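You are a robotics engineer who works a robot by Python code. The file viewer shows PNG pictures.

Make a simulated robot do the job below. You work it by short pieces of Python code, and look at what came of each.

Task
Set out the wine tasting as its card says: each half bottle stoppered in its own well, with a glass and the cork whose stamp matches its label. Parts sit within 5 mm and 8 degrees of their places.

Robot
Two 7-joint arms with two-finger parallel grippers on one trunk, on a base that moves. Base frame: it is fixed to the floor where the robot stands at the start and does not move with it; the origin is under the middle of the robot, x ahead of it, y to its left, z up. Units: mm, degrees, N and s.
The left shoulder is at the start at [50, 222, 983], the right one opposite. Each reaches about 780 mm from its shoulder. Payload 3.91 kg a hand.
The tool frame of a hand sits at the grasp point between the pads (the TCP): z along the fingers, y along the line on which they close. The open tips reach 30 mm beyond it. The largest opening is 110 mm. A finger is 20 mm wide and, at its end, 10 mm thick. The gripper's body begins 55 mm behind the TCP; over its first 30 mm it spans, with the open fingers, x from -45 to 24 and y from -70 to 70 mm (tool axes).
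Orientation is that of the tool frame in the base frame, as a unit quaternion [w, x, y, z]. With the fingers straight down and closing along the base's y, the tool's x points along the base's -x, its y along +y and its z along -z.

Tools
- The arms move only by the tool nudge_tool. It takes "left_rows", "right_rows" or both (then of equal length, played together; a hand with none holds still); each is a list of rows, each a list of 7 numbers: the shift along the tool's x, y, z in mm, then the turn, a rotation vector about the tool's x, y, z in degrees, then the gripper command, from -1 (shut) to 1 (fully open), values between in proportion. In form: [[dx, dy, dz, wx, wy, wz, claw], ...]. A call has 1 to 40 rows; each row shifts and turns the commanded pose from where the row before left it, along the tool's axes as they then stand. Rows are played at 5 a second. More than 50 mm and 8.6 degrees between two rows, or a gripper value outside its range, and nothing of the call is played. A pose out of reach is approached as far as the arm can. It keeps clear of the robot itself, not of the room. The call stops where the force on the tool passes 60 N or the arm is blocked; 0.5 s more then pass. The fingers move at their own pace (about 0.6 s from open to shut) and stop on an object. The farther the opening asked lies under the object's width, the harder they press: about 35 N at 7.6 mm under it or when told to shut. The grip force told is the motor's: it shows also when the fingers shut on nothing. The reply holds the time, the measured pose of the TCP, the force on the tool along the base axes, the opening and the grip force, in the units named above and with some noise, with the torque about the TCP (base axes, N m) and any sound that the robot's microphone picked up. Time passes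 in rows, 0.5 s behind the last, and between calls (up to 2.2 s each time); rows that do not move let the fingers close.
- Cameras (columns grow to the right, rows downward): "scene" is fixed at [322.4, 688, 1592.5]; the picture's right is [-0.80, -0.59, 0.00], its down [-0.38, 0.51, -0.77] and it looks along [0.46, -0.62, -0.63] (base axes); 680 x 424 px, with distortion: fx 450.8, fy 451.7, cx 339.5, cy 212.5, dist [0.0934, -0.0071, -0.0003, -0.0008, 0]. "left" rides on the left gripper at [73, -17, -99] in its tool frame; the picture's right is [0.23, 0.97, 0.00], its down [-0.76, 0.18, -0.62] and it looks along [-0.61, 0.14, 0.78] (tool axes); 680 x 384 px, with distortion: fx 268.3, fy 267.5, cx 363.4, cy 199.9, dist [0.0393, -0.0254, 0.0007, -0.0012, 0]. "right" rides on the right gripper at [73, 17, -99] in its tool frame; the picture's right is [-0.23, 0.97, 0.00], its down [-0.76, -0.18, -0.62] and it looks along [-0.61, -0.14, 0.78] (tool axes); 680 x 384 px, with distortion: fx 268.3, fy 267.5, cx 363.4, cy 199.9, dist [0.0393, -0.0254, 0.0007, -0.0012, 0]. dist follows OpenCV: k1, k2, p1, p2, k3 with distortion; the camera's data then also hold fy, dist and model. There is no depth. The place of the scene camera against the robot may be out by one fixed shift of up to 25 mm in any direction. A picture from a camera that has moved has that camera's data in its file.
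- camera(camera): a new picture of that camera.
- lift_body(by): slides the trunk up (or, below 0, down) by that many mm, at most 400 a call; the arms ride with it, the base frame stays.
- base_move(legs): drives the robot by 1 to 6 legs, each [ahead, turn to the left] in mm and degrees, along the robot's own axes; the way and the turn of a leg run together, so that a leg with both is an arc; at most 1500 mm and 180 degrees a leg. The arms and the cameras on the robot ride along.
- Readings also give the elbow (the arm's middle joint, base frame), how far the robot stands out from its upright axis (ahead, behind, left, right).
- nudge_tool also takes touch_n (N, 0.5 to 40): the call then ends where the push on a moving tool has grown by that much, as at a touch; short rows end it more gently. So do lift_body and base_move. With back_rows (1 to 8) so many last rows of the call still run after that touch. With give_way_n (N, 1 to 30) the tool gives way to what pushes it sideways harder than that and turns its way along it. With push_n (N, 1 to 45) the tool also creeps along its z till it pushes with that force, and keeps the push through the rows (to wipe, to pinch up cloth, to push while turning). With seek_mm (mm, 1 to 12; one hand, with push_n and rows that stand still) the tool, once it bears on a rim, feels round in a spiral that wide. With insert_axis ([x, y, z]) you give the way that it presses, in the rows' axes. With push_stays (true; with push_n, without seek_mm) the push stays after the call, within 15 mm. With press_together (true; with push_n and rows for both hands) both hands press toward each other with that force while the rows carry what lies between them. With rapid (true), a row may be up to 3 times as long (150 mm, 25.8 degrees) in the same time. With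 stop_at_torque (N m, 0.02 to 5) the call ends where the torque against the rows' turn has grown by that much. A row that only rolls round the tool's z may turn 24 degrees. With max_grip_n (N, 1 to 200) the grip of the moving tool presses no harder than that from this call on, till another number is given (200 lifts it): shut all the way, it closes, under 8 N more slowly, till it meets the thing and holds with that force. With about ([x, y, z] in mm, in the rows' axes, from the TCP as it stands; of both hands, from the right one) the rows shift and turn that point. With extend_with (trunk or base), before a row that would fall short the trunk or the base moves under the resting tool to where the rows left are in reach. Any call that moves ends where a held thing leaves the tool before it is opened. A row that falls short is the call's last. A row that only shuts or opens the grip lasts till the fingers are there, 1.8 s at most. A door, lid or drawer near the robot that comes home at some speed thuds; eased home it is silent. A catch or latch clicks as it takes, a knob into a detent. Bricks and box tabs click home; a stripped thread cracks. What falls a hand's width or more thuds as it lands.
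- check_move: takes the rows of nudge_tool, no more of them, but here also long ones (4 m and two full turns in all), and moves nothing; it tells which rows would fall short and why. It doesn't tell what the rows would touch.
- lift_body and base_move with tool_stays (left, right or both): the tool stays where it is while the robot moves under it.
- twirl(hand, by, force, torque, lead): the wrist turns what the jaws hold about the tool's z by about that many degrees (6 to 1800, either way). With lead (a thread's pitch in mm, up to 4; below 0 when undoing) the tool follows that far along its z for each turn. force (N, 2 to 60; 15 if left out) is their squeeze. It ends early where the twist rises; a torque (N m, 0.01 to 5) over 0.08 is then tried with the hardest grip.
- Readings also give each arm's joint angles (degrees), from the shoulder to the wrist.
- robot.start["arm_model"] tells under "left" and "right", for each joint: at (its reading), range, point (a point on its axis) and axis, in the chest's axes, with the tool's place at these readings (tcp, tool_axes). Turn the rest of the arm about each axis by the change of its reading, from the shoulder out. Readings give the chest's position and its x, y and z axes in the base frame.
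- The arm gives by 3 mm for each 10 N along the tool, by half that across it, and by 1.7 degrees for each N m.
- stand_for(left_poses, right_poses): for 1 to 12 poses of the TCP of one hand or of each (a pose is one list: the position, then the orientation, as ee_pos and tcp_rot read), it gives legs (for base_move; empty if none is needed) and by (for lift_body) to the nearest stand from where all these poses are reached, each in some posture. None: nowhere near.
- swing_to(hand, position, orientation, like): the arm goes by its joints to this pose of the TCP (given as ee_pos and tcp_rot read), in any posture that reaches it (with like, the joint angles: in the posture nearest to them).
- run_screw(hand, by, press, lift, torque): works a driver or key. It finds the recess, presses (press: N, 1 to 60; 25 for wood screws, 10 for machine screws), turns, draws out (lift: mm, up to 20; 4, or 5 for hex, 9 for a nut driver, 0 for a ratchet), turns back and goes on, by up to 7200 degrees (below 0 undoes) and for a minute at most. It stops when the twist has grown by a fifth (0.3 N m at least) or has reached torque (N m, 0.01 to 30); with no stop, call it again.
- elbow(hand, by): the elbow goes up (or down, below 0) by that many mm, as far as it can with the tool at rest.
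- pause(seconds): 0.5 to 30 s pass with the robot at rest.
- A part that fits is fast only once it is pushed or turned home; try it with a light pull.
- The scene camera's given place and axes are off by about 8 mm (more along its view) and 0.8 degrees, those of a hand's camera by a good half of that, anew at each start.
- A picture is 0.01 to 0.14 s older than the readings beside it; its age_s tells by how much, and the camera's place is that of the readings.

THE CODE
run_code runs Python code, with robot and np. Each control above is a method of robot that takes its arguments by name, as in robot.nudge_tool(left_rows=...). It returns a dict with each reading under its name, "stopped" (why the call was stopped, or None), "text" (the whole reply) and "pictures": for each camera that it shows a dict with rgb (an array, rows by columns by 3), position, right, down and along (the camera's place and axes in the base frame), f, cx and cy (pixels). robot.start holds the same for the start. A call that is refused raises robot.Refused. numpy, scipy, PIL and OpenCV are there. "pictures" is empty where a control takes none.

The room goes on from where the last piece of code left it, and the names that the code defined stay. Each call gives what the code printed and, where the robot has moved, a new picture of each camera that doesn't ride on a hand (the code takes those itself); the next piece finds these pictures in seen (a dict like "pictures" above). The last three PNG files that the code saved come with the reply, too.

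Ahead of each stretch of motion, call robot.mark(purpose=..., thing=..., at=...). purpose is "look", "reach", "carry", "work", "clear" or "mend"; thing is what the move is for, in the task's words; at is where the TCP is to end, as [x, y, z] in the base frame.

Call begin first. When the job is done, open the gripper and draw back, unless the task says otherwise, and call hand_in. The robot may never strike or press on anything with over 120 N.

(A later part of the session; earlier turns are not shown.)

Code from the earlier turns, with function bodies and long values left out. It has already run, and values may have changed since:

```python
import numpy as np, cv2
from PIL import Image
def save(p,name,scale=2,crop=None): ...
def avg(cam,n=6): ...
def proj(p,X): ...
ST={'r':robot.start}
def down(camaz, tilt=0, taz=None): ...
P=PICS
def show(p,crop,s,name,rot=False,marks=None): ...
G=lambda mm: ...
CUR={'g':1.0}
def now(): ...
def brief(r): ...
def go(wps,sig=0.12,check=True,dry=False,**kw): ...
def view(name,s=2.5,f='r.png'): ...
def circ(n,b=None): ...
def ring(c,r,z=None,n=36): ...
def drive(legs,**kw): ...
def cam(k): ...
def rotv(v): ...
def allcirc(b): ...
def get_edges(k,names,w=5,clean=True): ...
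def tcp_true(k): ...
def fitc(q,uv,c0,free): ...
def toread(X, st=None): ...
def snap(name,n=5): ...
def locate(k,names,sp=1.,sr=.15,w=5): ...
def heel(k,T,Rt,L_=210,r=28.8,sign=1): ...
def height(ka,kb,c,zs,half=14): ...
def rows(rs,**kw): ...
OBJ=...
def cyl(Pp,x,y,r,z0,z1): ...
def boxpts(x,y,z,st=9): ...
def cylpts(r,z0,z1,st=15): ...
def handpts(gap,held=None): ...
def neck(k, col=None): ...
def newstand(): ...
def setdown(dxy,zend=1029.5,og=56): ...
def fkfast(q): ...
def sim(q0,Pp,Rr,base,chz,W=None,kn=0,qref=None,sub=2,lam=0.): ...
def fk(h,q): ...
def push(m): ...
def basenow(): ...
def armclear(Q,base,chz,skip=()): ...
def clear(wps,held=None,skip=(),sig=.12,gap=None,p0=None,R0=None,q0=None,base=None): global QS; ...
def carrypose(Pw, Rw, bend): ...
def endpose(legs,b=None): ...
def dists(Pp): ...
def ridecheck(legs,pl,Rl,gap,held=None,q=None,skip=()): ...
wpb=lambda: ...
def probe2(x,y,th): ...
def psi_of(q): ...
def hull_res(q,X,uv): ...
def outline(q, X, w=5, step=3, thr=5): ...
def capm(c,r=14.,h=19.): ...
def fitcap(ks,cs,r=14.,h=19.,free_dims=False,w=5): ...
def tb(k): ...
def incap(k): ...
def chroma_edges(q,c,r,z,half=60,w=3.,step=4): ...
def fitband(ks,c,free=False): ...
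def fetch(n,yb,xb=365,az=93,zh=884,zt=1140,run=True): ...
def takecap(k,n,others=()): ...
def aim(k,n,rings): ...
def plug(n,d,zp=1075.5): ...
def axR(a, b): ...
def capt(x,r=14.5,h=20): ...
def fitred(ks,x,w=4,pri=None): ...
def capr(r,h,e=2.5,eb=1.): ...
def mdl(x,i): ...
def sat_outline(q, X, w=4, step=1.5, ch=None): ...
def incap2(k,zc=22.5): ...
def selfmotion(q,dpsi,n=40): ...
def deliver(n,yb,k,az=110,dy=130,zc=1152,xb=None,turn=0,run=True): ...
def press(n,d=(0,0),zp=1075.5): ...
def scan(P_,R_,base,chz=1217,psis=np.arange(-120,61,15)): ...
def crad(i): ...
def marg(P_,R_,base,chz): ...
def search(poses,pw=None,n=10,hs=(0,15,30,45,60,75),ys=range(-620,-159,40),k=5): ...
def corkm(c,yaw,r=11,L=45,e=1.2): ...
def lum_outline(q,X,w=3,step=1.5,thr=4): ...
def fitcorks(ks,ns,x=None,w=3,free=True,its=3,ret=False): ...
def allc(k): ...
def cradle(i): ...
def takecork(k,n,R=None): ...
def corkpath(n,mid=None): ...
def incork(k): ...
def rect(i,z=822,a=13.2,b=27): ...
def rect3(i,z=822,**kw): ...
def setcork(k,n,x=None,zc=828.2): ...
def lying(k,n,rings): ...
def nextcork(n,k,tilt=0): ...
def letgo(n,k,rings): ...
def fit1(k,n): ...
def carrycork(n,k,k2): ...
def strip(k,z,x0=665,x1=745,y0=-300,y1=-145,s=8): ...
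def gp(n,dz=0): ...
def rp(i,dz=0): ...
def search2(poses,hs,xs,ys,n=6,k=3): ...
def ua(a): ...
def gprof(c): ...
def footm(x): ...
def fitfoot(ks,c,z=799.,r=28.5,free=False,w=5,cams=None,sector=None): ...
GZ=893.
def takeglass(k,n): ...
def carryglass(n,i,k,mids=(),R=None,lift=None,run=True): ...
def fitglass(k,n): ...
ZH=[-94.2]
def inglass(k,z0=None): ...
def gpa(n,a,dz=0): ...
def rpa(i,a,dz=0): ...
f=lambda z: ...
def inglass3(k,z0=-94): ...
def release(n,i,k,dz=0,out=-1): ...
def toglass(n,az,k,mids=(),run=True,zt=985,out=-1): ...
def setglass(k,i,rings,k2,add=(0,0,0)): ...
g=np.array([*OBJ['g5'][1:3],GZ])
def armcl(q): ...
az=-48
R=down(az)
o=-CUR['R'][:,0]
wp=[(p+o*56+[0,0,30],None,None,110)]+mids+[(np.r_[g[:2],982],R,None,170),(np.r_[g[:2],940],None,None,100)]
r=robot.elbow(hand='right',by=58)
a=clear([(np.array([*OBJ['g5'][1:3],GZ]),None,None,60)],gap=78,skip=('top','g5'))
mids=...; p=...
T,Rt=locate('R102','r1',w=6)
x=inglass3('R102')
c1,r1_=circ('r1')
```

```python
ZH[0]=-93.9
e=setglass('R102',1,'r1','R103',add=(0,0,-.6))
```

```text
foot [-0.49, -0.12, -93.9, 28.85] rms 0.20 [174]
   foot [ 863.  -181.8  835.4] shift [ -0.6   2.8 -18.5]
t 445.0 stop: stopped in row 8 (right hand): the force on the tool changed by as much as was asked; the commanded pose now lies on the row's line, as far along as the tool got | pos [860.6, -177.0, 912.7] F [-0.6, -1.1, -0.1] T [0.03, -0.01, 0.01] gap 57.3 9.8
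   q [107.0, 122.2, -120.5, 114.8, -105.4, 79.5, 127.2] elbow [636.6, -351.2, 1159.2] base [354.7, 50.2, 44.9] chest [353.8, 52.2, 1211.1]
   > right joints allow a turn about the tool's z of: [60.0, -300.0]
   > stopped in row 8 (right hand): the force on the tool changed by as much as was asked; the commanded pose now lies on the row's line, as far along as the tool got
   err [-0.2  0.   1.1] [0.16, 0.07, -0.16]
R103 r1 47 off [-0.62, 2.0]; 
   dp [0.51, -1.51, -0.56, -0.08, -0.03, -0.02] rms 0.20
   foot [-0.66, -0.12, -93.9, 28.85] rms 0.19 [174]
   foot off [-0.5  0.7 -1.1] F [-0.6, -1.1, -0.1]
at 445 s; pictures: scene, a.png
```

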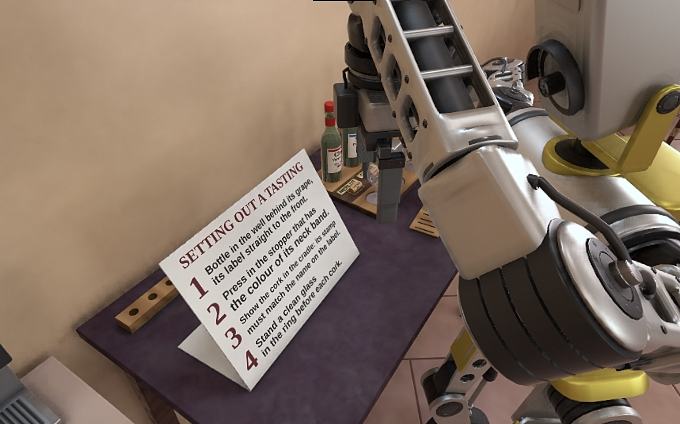

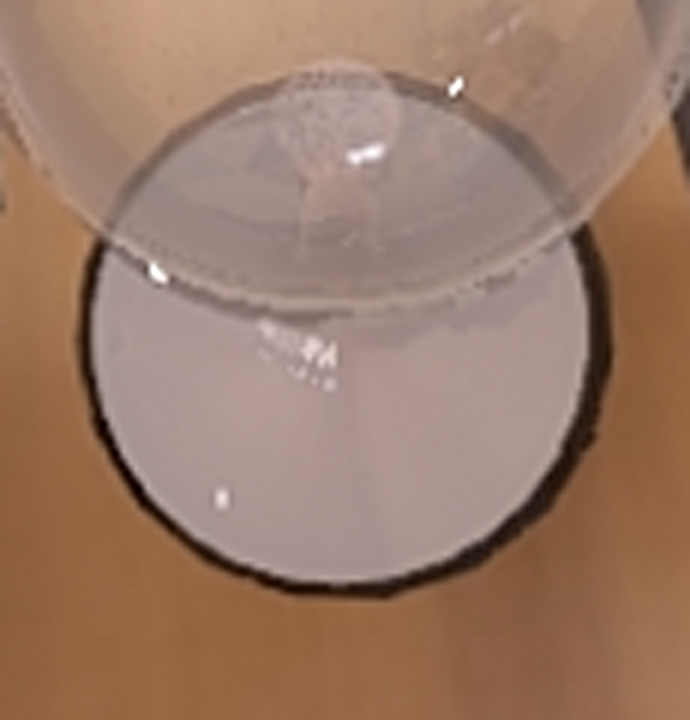

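```python
release('g5',1,'R104',dz=0)
p=CUR['p']; o=-CUR['R'][:,0]
wp=[(p+o*56+[0,0,32],None,None,110),((825,-105,1010),None,G(95),160),((805,-105,1075),None,1.,160)]
a=clear(wp,sig=.14,skip=('top',)); go(wp,sig=.14,dry=True)
if a>7:
    robot.mark(purpose='clear',thing='glass',at=[805,-105,1075])
    go(wp,sig=.14,max_grip_n=200); snap('R105'); view('R105',2)
    L=avg('left',8); P['L9']=L; save(L['rgb'][::-1,::-1],'b.png',2.5)
```

```text
t 445.5 stop: None | pos [860.5, -177.0, 912.6] F [-0.5, 0.0, 0.1] T [0.01, 0.01, -0.01] gap 78.2 0.1
   q [107.0, 122.3, -120.5, 114.8, -105.4, 79.5, 127.2] elbow [636.6, -351.2, 1159.2] base [354.7, 50.2, 44.9] chest [353.8, 52.2, 1211.1]
   > left_mean force: [-0.09, 0.03, -0.08]
   > right_mean force: [0.04, -0.07, -0.16]
   > right joints allow a turn about the tool's z of: [60.0, -300.0]
   d [-0.1 -0.  -0.1] [-0.0, -0.0, 0.01]
R104 r1 45 off [-0.61, 1.99]; 
   dp [0.48, -1.53, -0.5, -0.08, -0.03, -0.01] rms 0.19
   foot [861.85, -178.55, 819.2, 28.85] rms 0.13 [172]
   stands [-0.5  0.4]
11 rows; clearance {'g1': (36, 0), 'g5': (9, 0)}
   arm {} q end [107. 117. -89. 134. -84. 107. 149.] elbow [ 663. -341. 1177.] margin [58. 25. 26. 10. 59.  7. 23.]
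11 rows: every row is in reach
t 448.2 stop: None | pos [806.6, -104.6, 1076.2] F [0.6, -0.6, 0.3] T [-0.02, 0.01, -0.01] gap 109.5 0.1
   q [98.9, 116.6, -82.5, 133.4, -82.2, 103.9, 148.3] elbow [659.2, -343.9, 1196.5] base [354.7, 50.2, 44.9] chest [354.2, 53.7, 1209.5]
   > right joints allow a turn about the tool's z of: [20.0, -320.0]
   err [ 1.4 -0.3  0.9] [-0.33, -0.28, 0.04]
at 448 s; pictures: scene, a.png, r.png, b.png
```

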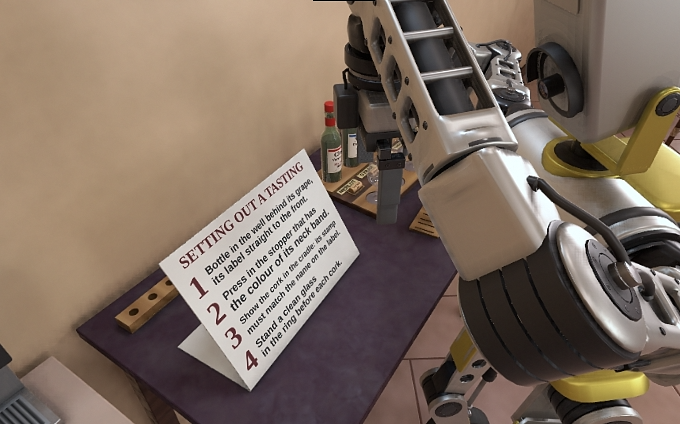

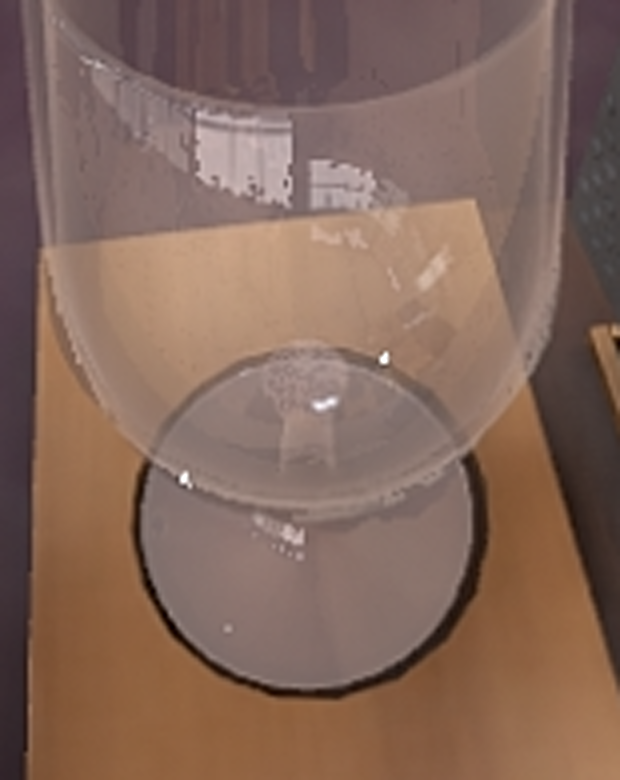

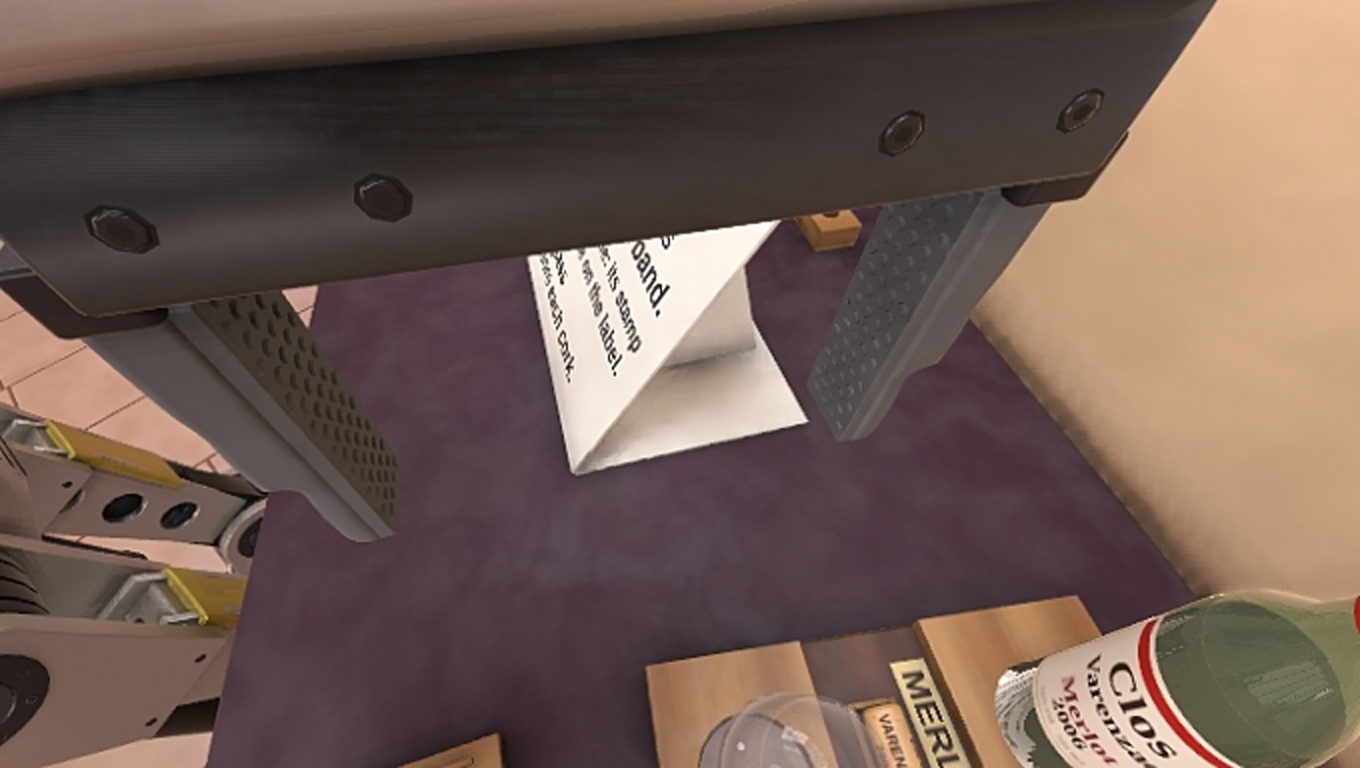

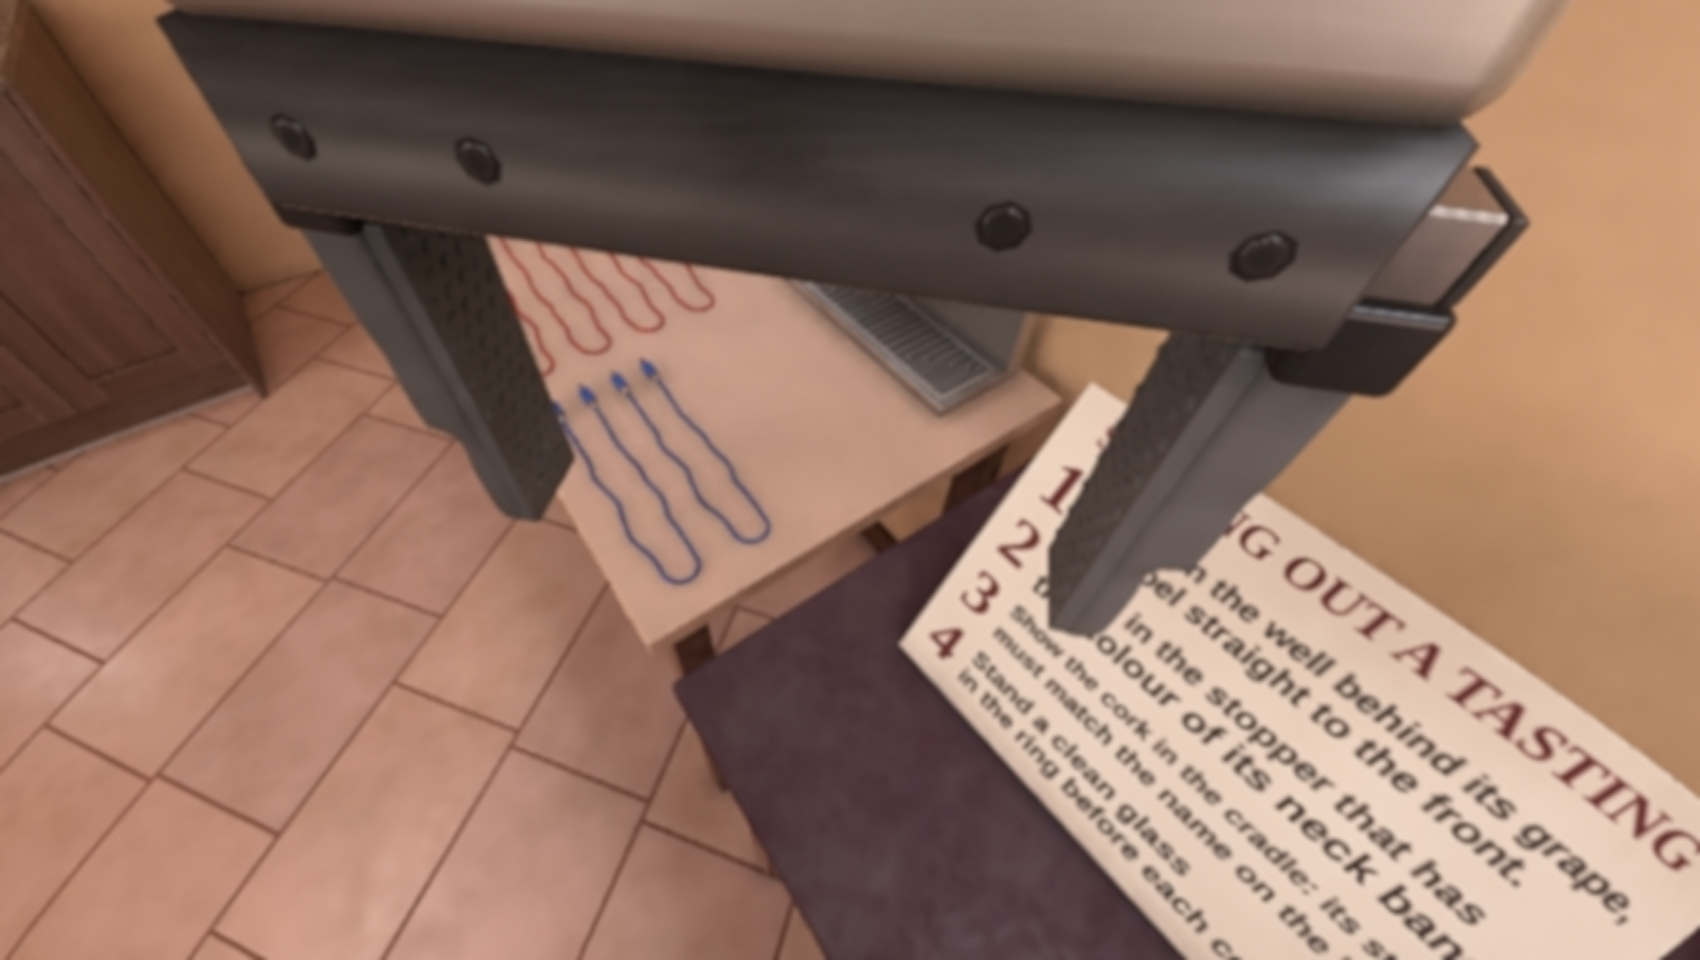

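```python
def unw(k,c,r=29.2,a0=100,a1=260,z0=835,z1=965,s=3):
    q=cam(k); A,Zz=np.meshgrid(np.radians(np.arange(a0,a1,1/2.)),np.arange(z1,z0,-1/s)); X=np.stack([c[0]+r*np.cos(A),c[1]+r*np.sin(A),Zz],-1).reshape(-1,3)
    uv=proj(q,X).reshape(A.shape+(2,)).astype(np.float32); im=cv2.remap(q['rgb'],uv[...,0],uv[...,1],cv2.INTER_CUBIC)
    vis=((q['position']-X)[:,:2]*np.c_[np.cos(A).ravel(),np.sin(A).ravel()]).sum(1).reshape(A.shape)>0; im[~vis]=0
    for a,col in ((179.74,(0,255,255)),(171.74,(255,255,0)),(187.74,(255,255,0))):
        j=int(round((a-a0)*2)); im[::4,j]=col
    return im
rowsI=[[('R102','red'),('R96','blue'),('R91','yel'),('R87','green'),('R83','pur')],[('R78','red'),('R78','blue'),('R73','yel'),('R59','green'),('R67','pur')]]
im=np.vstack([np.hstack([unw(k,OBJ[n][1:3]) for k,n in rr]) for rr in rowsI]); Image.fromarray(im).save('a.png')
for i,n in enumerate(['red','blue','yel','green','pur']): print(n,np.round(np.array(OBJ[n][1:3])-circ('w%d'%(i+1))[0][:2],1))
```

```text
red [-0.4  0.1]
blue [-1.1  0.5]
yel [ 0.6 -0.3]
green [ 0.5 -0.4]
pur [ 0.2 -0.4]
at 448 s; pictures: a.png
```

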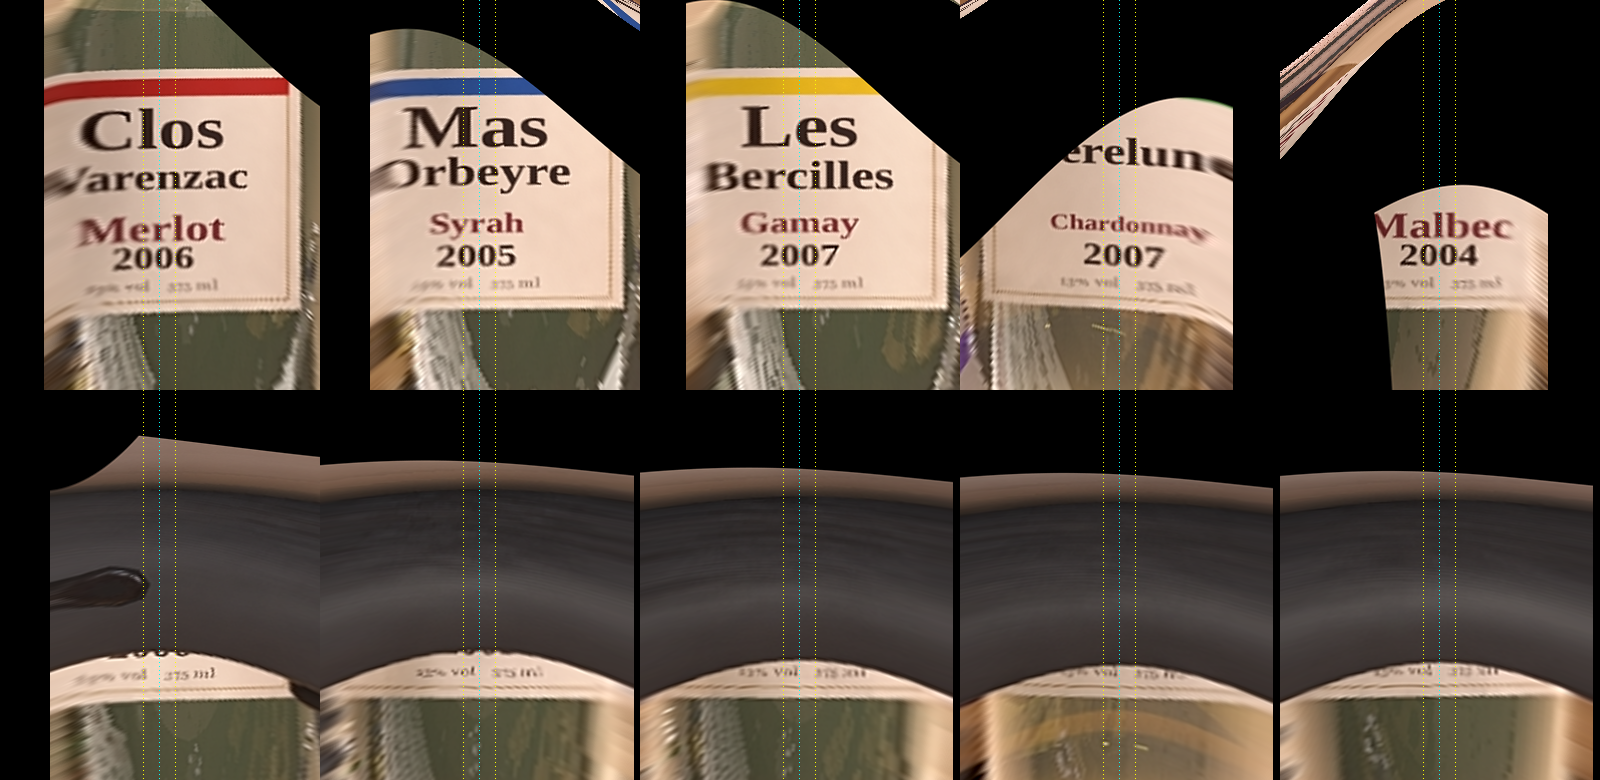

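```python
legs=[[-330,0]]; q=np.array(ST['r']['right_joint angles']); a=ridecheck(legs,CUR['p'],CUR['R'],110,None,q)
robot.mark(purpose='clear',thing='tasting board',at=[573,-338,1076])
assert a>40
r=drive(legs); newstand()
P['S7']=avg('scene',14); q=cam('S7')
mk=np.vstack([np.vstack([ring(circ('r%d'%i)[0],20.5,948.5,12),ring(circ('r%d'%i)[0],30.3,821.7,12)]) for i in range(1,6)])
show(P['S7'],(310,45,480,230),6,'a.png'); show(P['S7'],(340,85,470,215),9,'b.png',False,proj(q,mk))
A=P['S0']['rgb'].astype(float); B=P['S7']['rgb'].astype(float); Image.fromarray(cv2.resize(np.clip(128+1.5*(B-A),0,255).astype(np.uint8),None,fx=2,fy=2)).save('c.png')
```

```text
ride {}
t 450.4 stop: None | pos [573.8, -340.0, 1074.9] F [0.3, 0.0, 0.4] T [-0.01, 0.01, -0.02] gap 109.5 0.0
   q [99.0, 116.8, -82.6, 133.5, -82.3, 103.8, 148.2] elbow [424.2, -579.0, 1194.2] base [121.3, -180.8, 45.1] chest [121.2, -182.2, 1210.0]
   now [ 573.3 -339.7 1075.5] camaz -85.7 z [0.0002, 0.0021, -1.0]
at 450 s; pictures: scene, a.png, b.png, c.png
```

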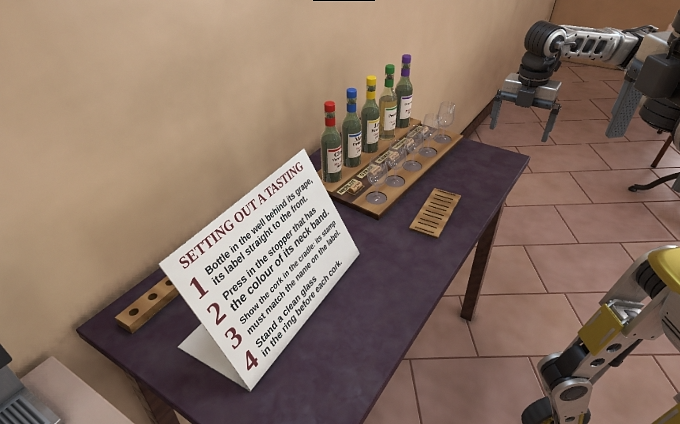

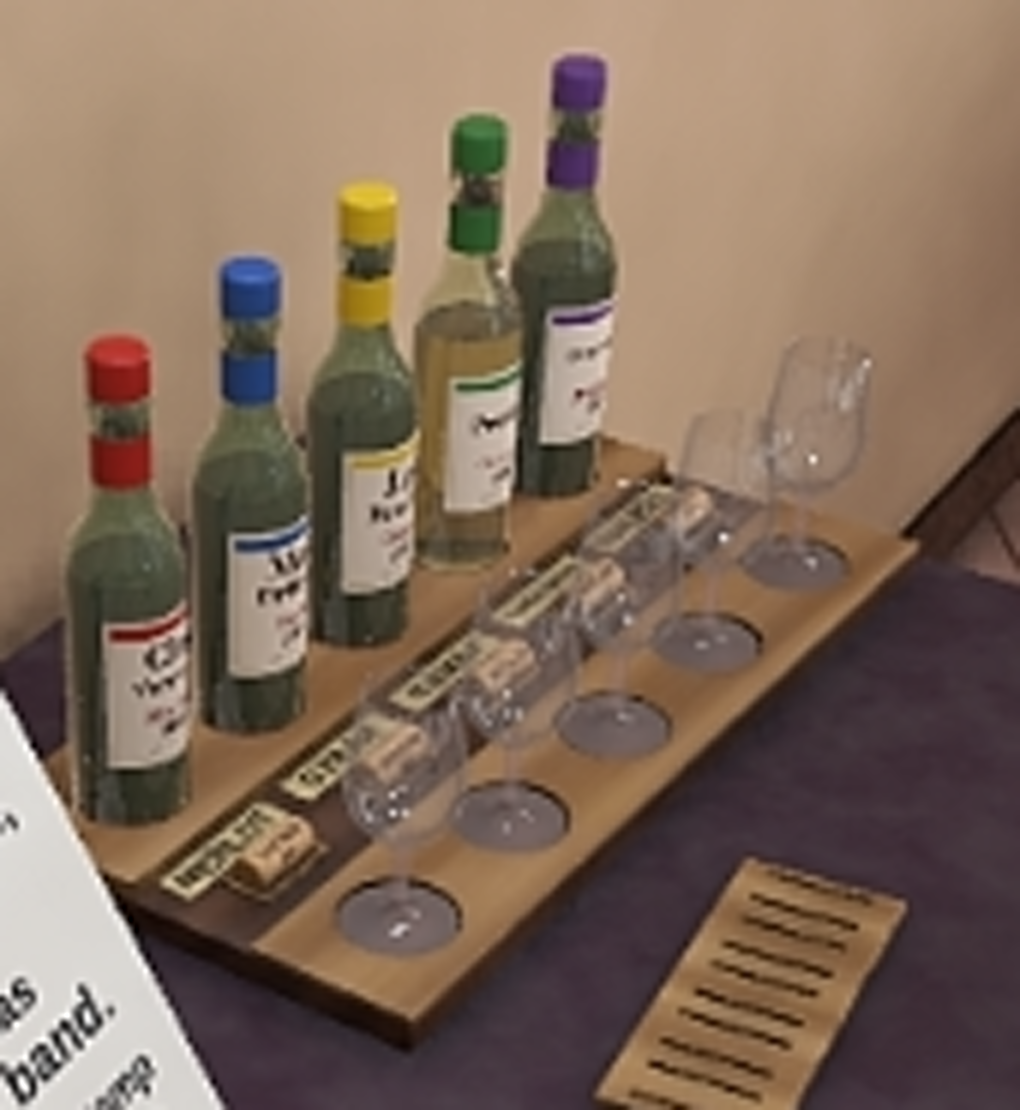

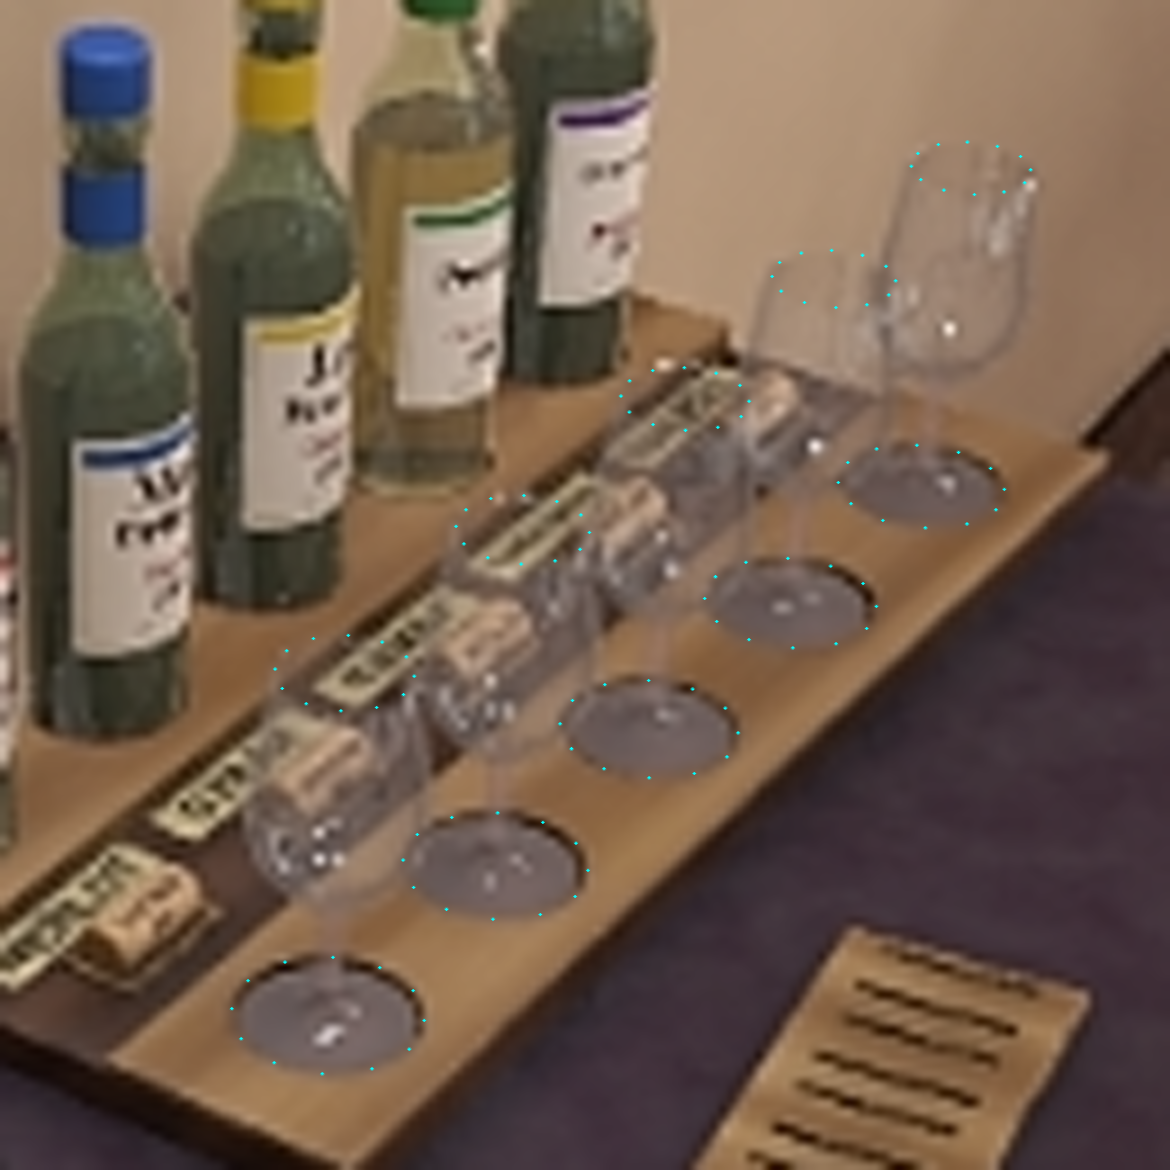

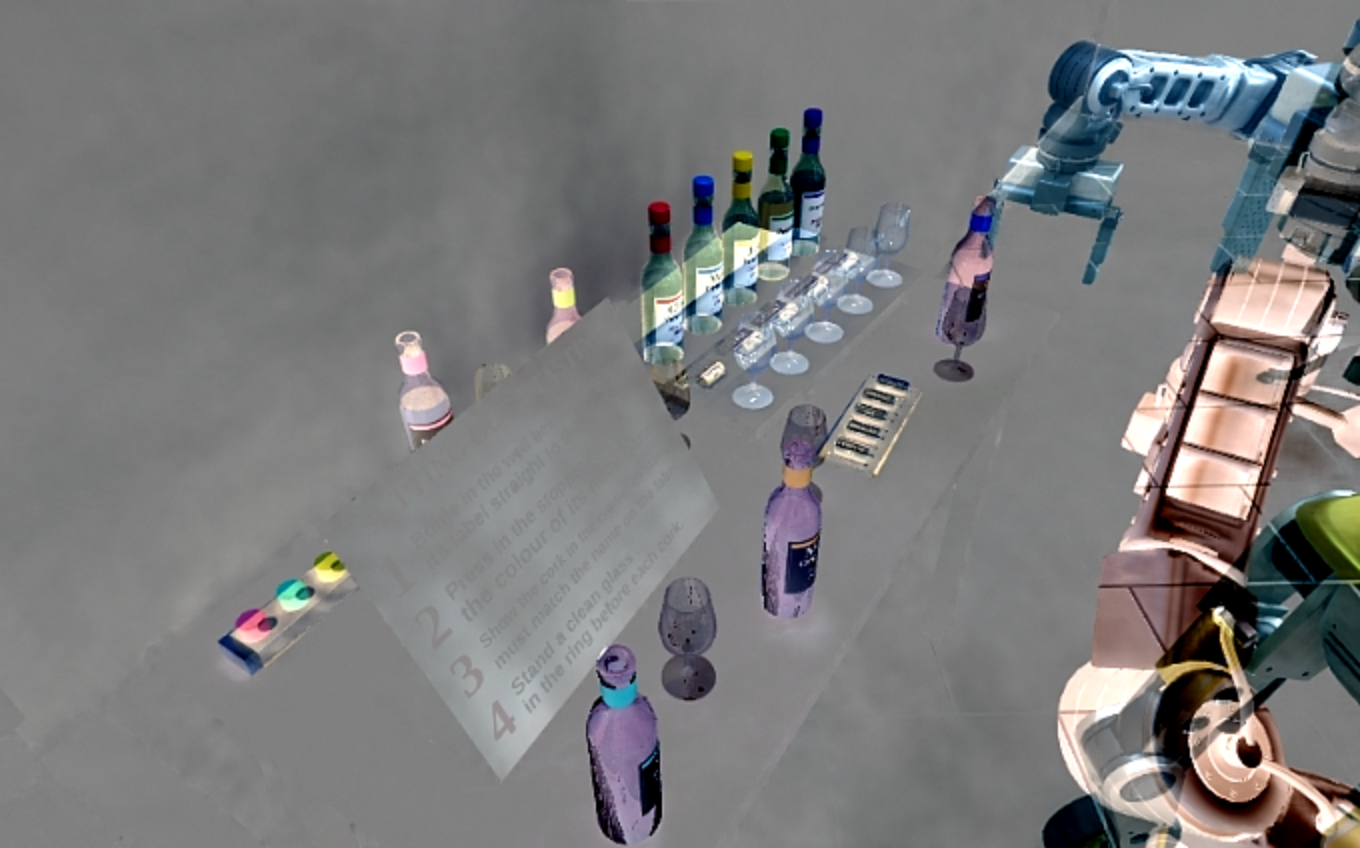

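Request:
hand_in()

```text
Handed in.
```

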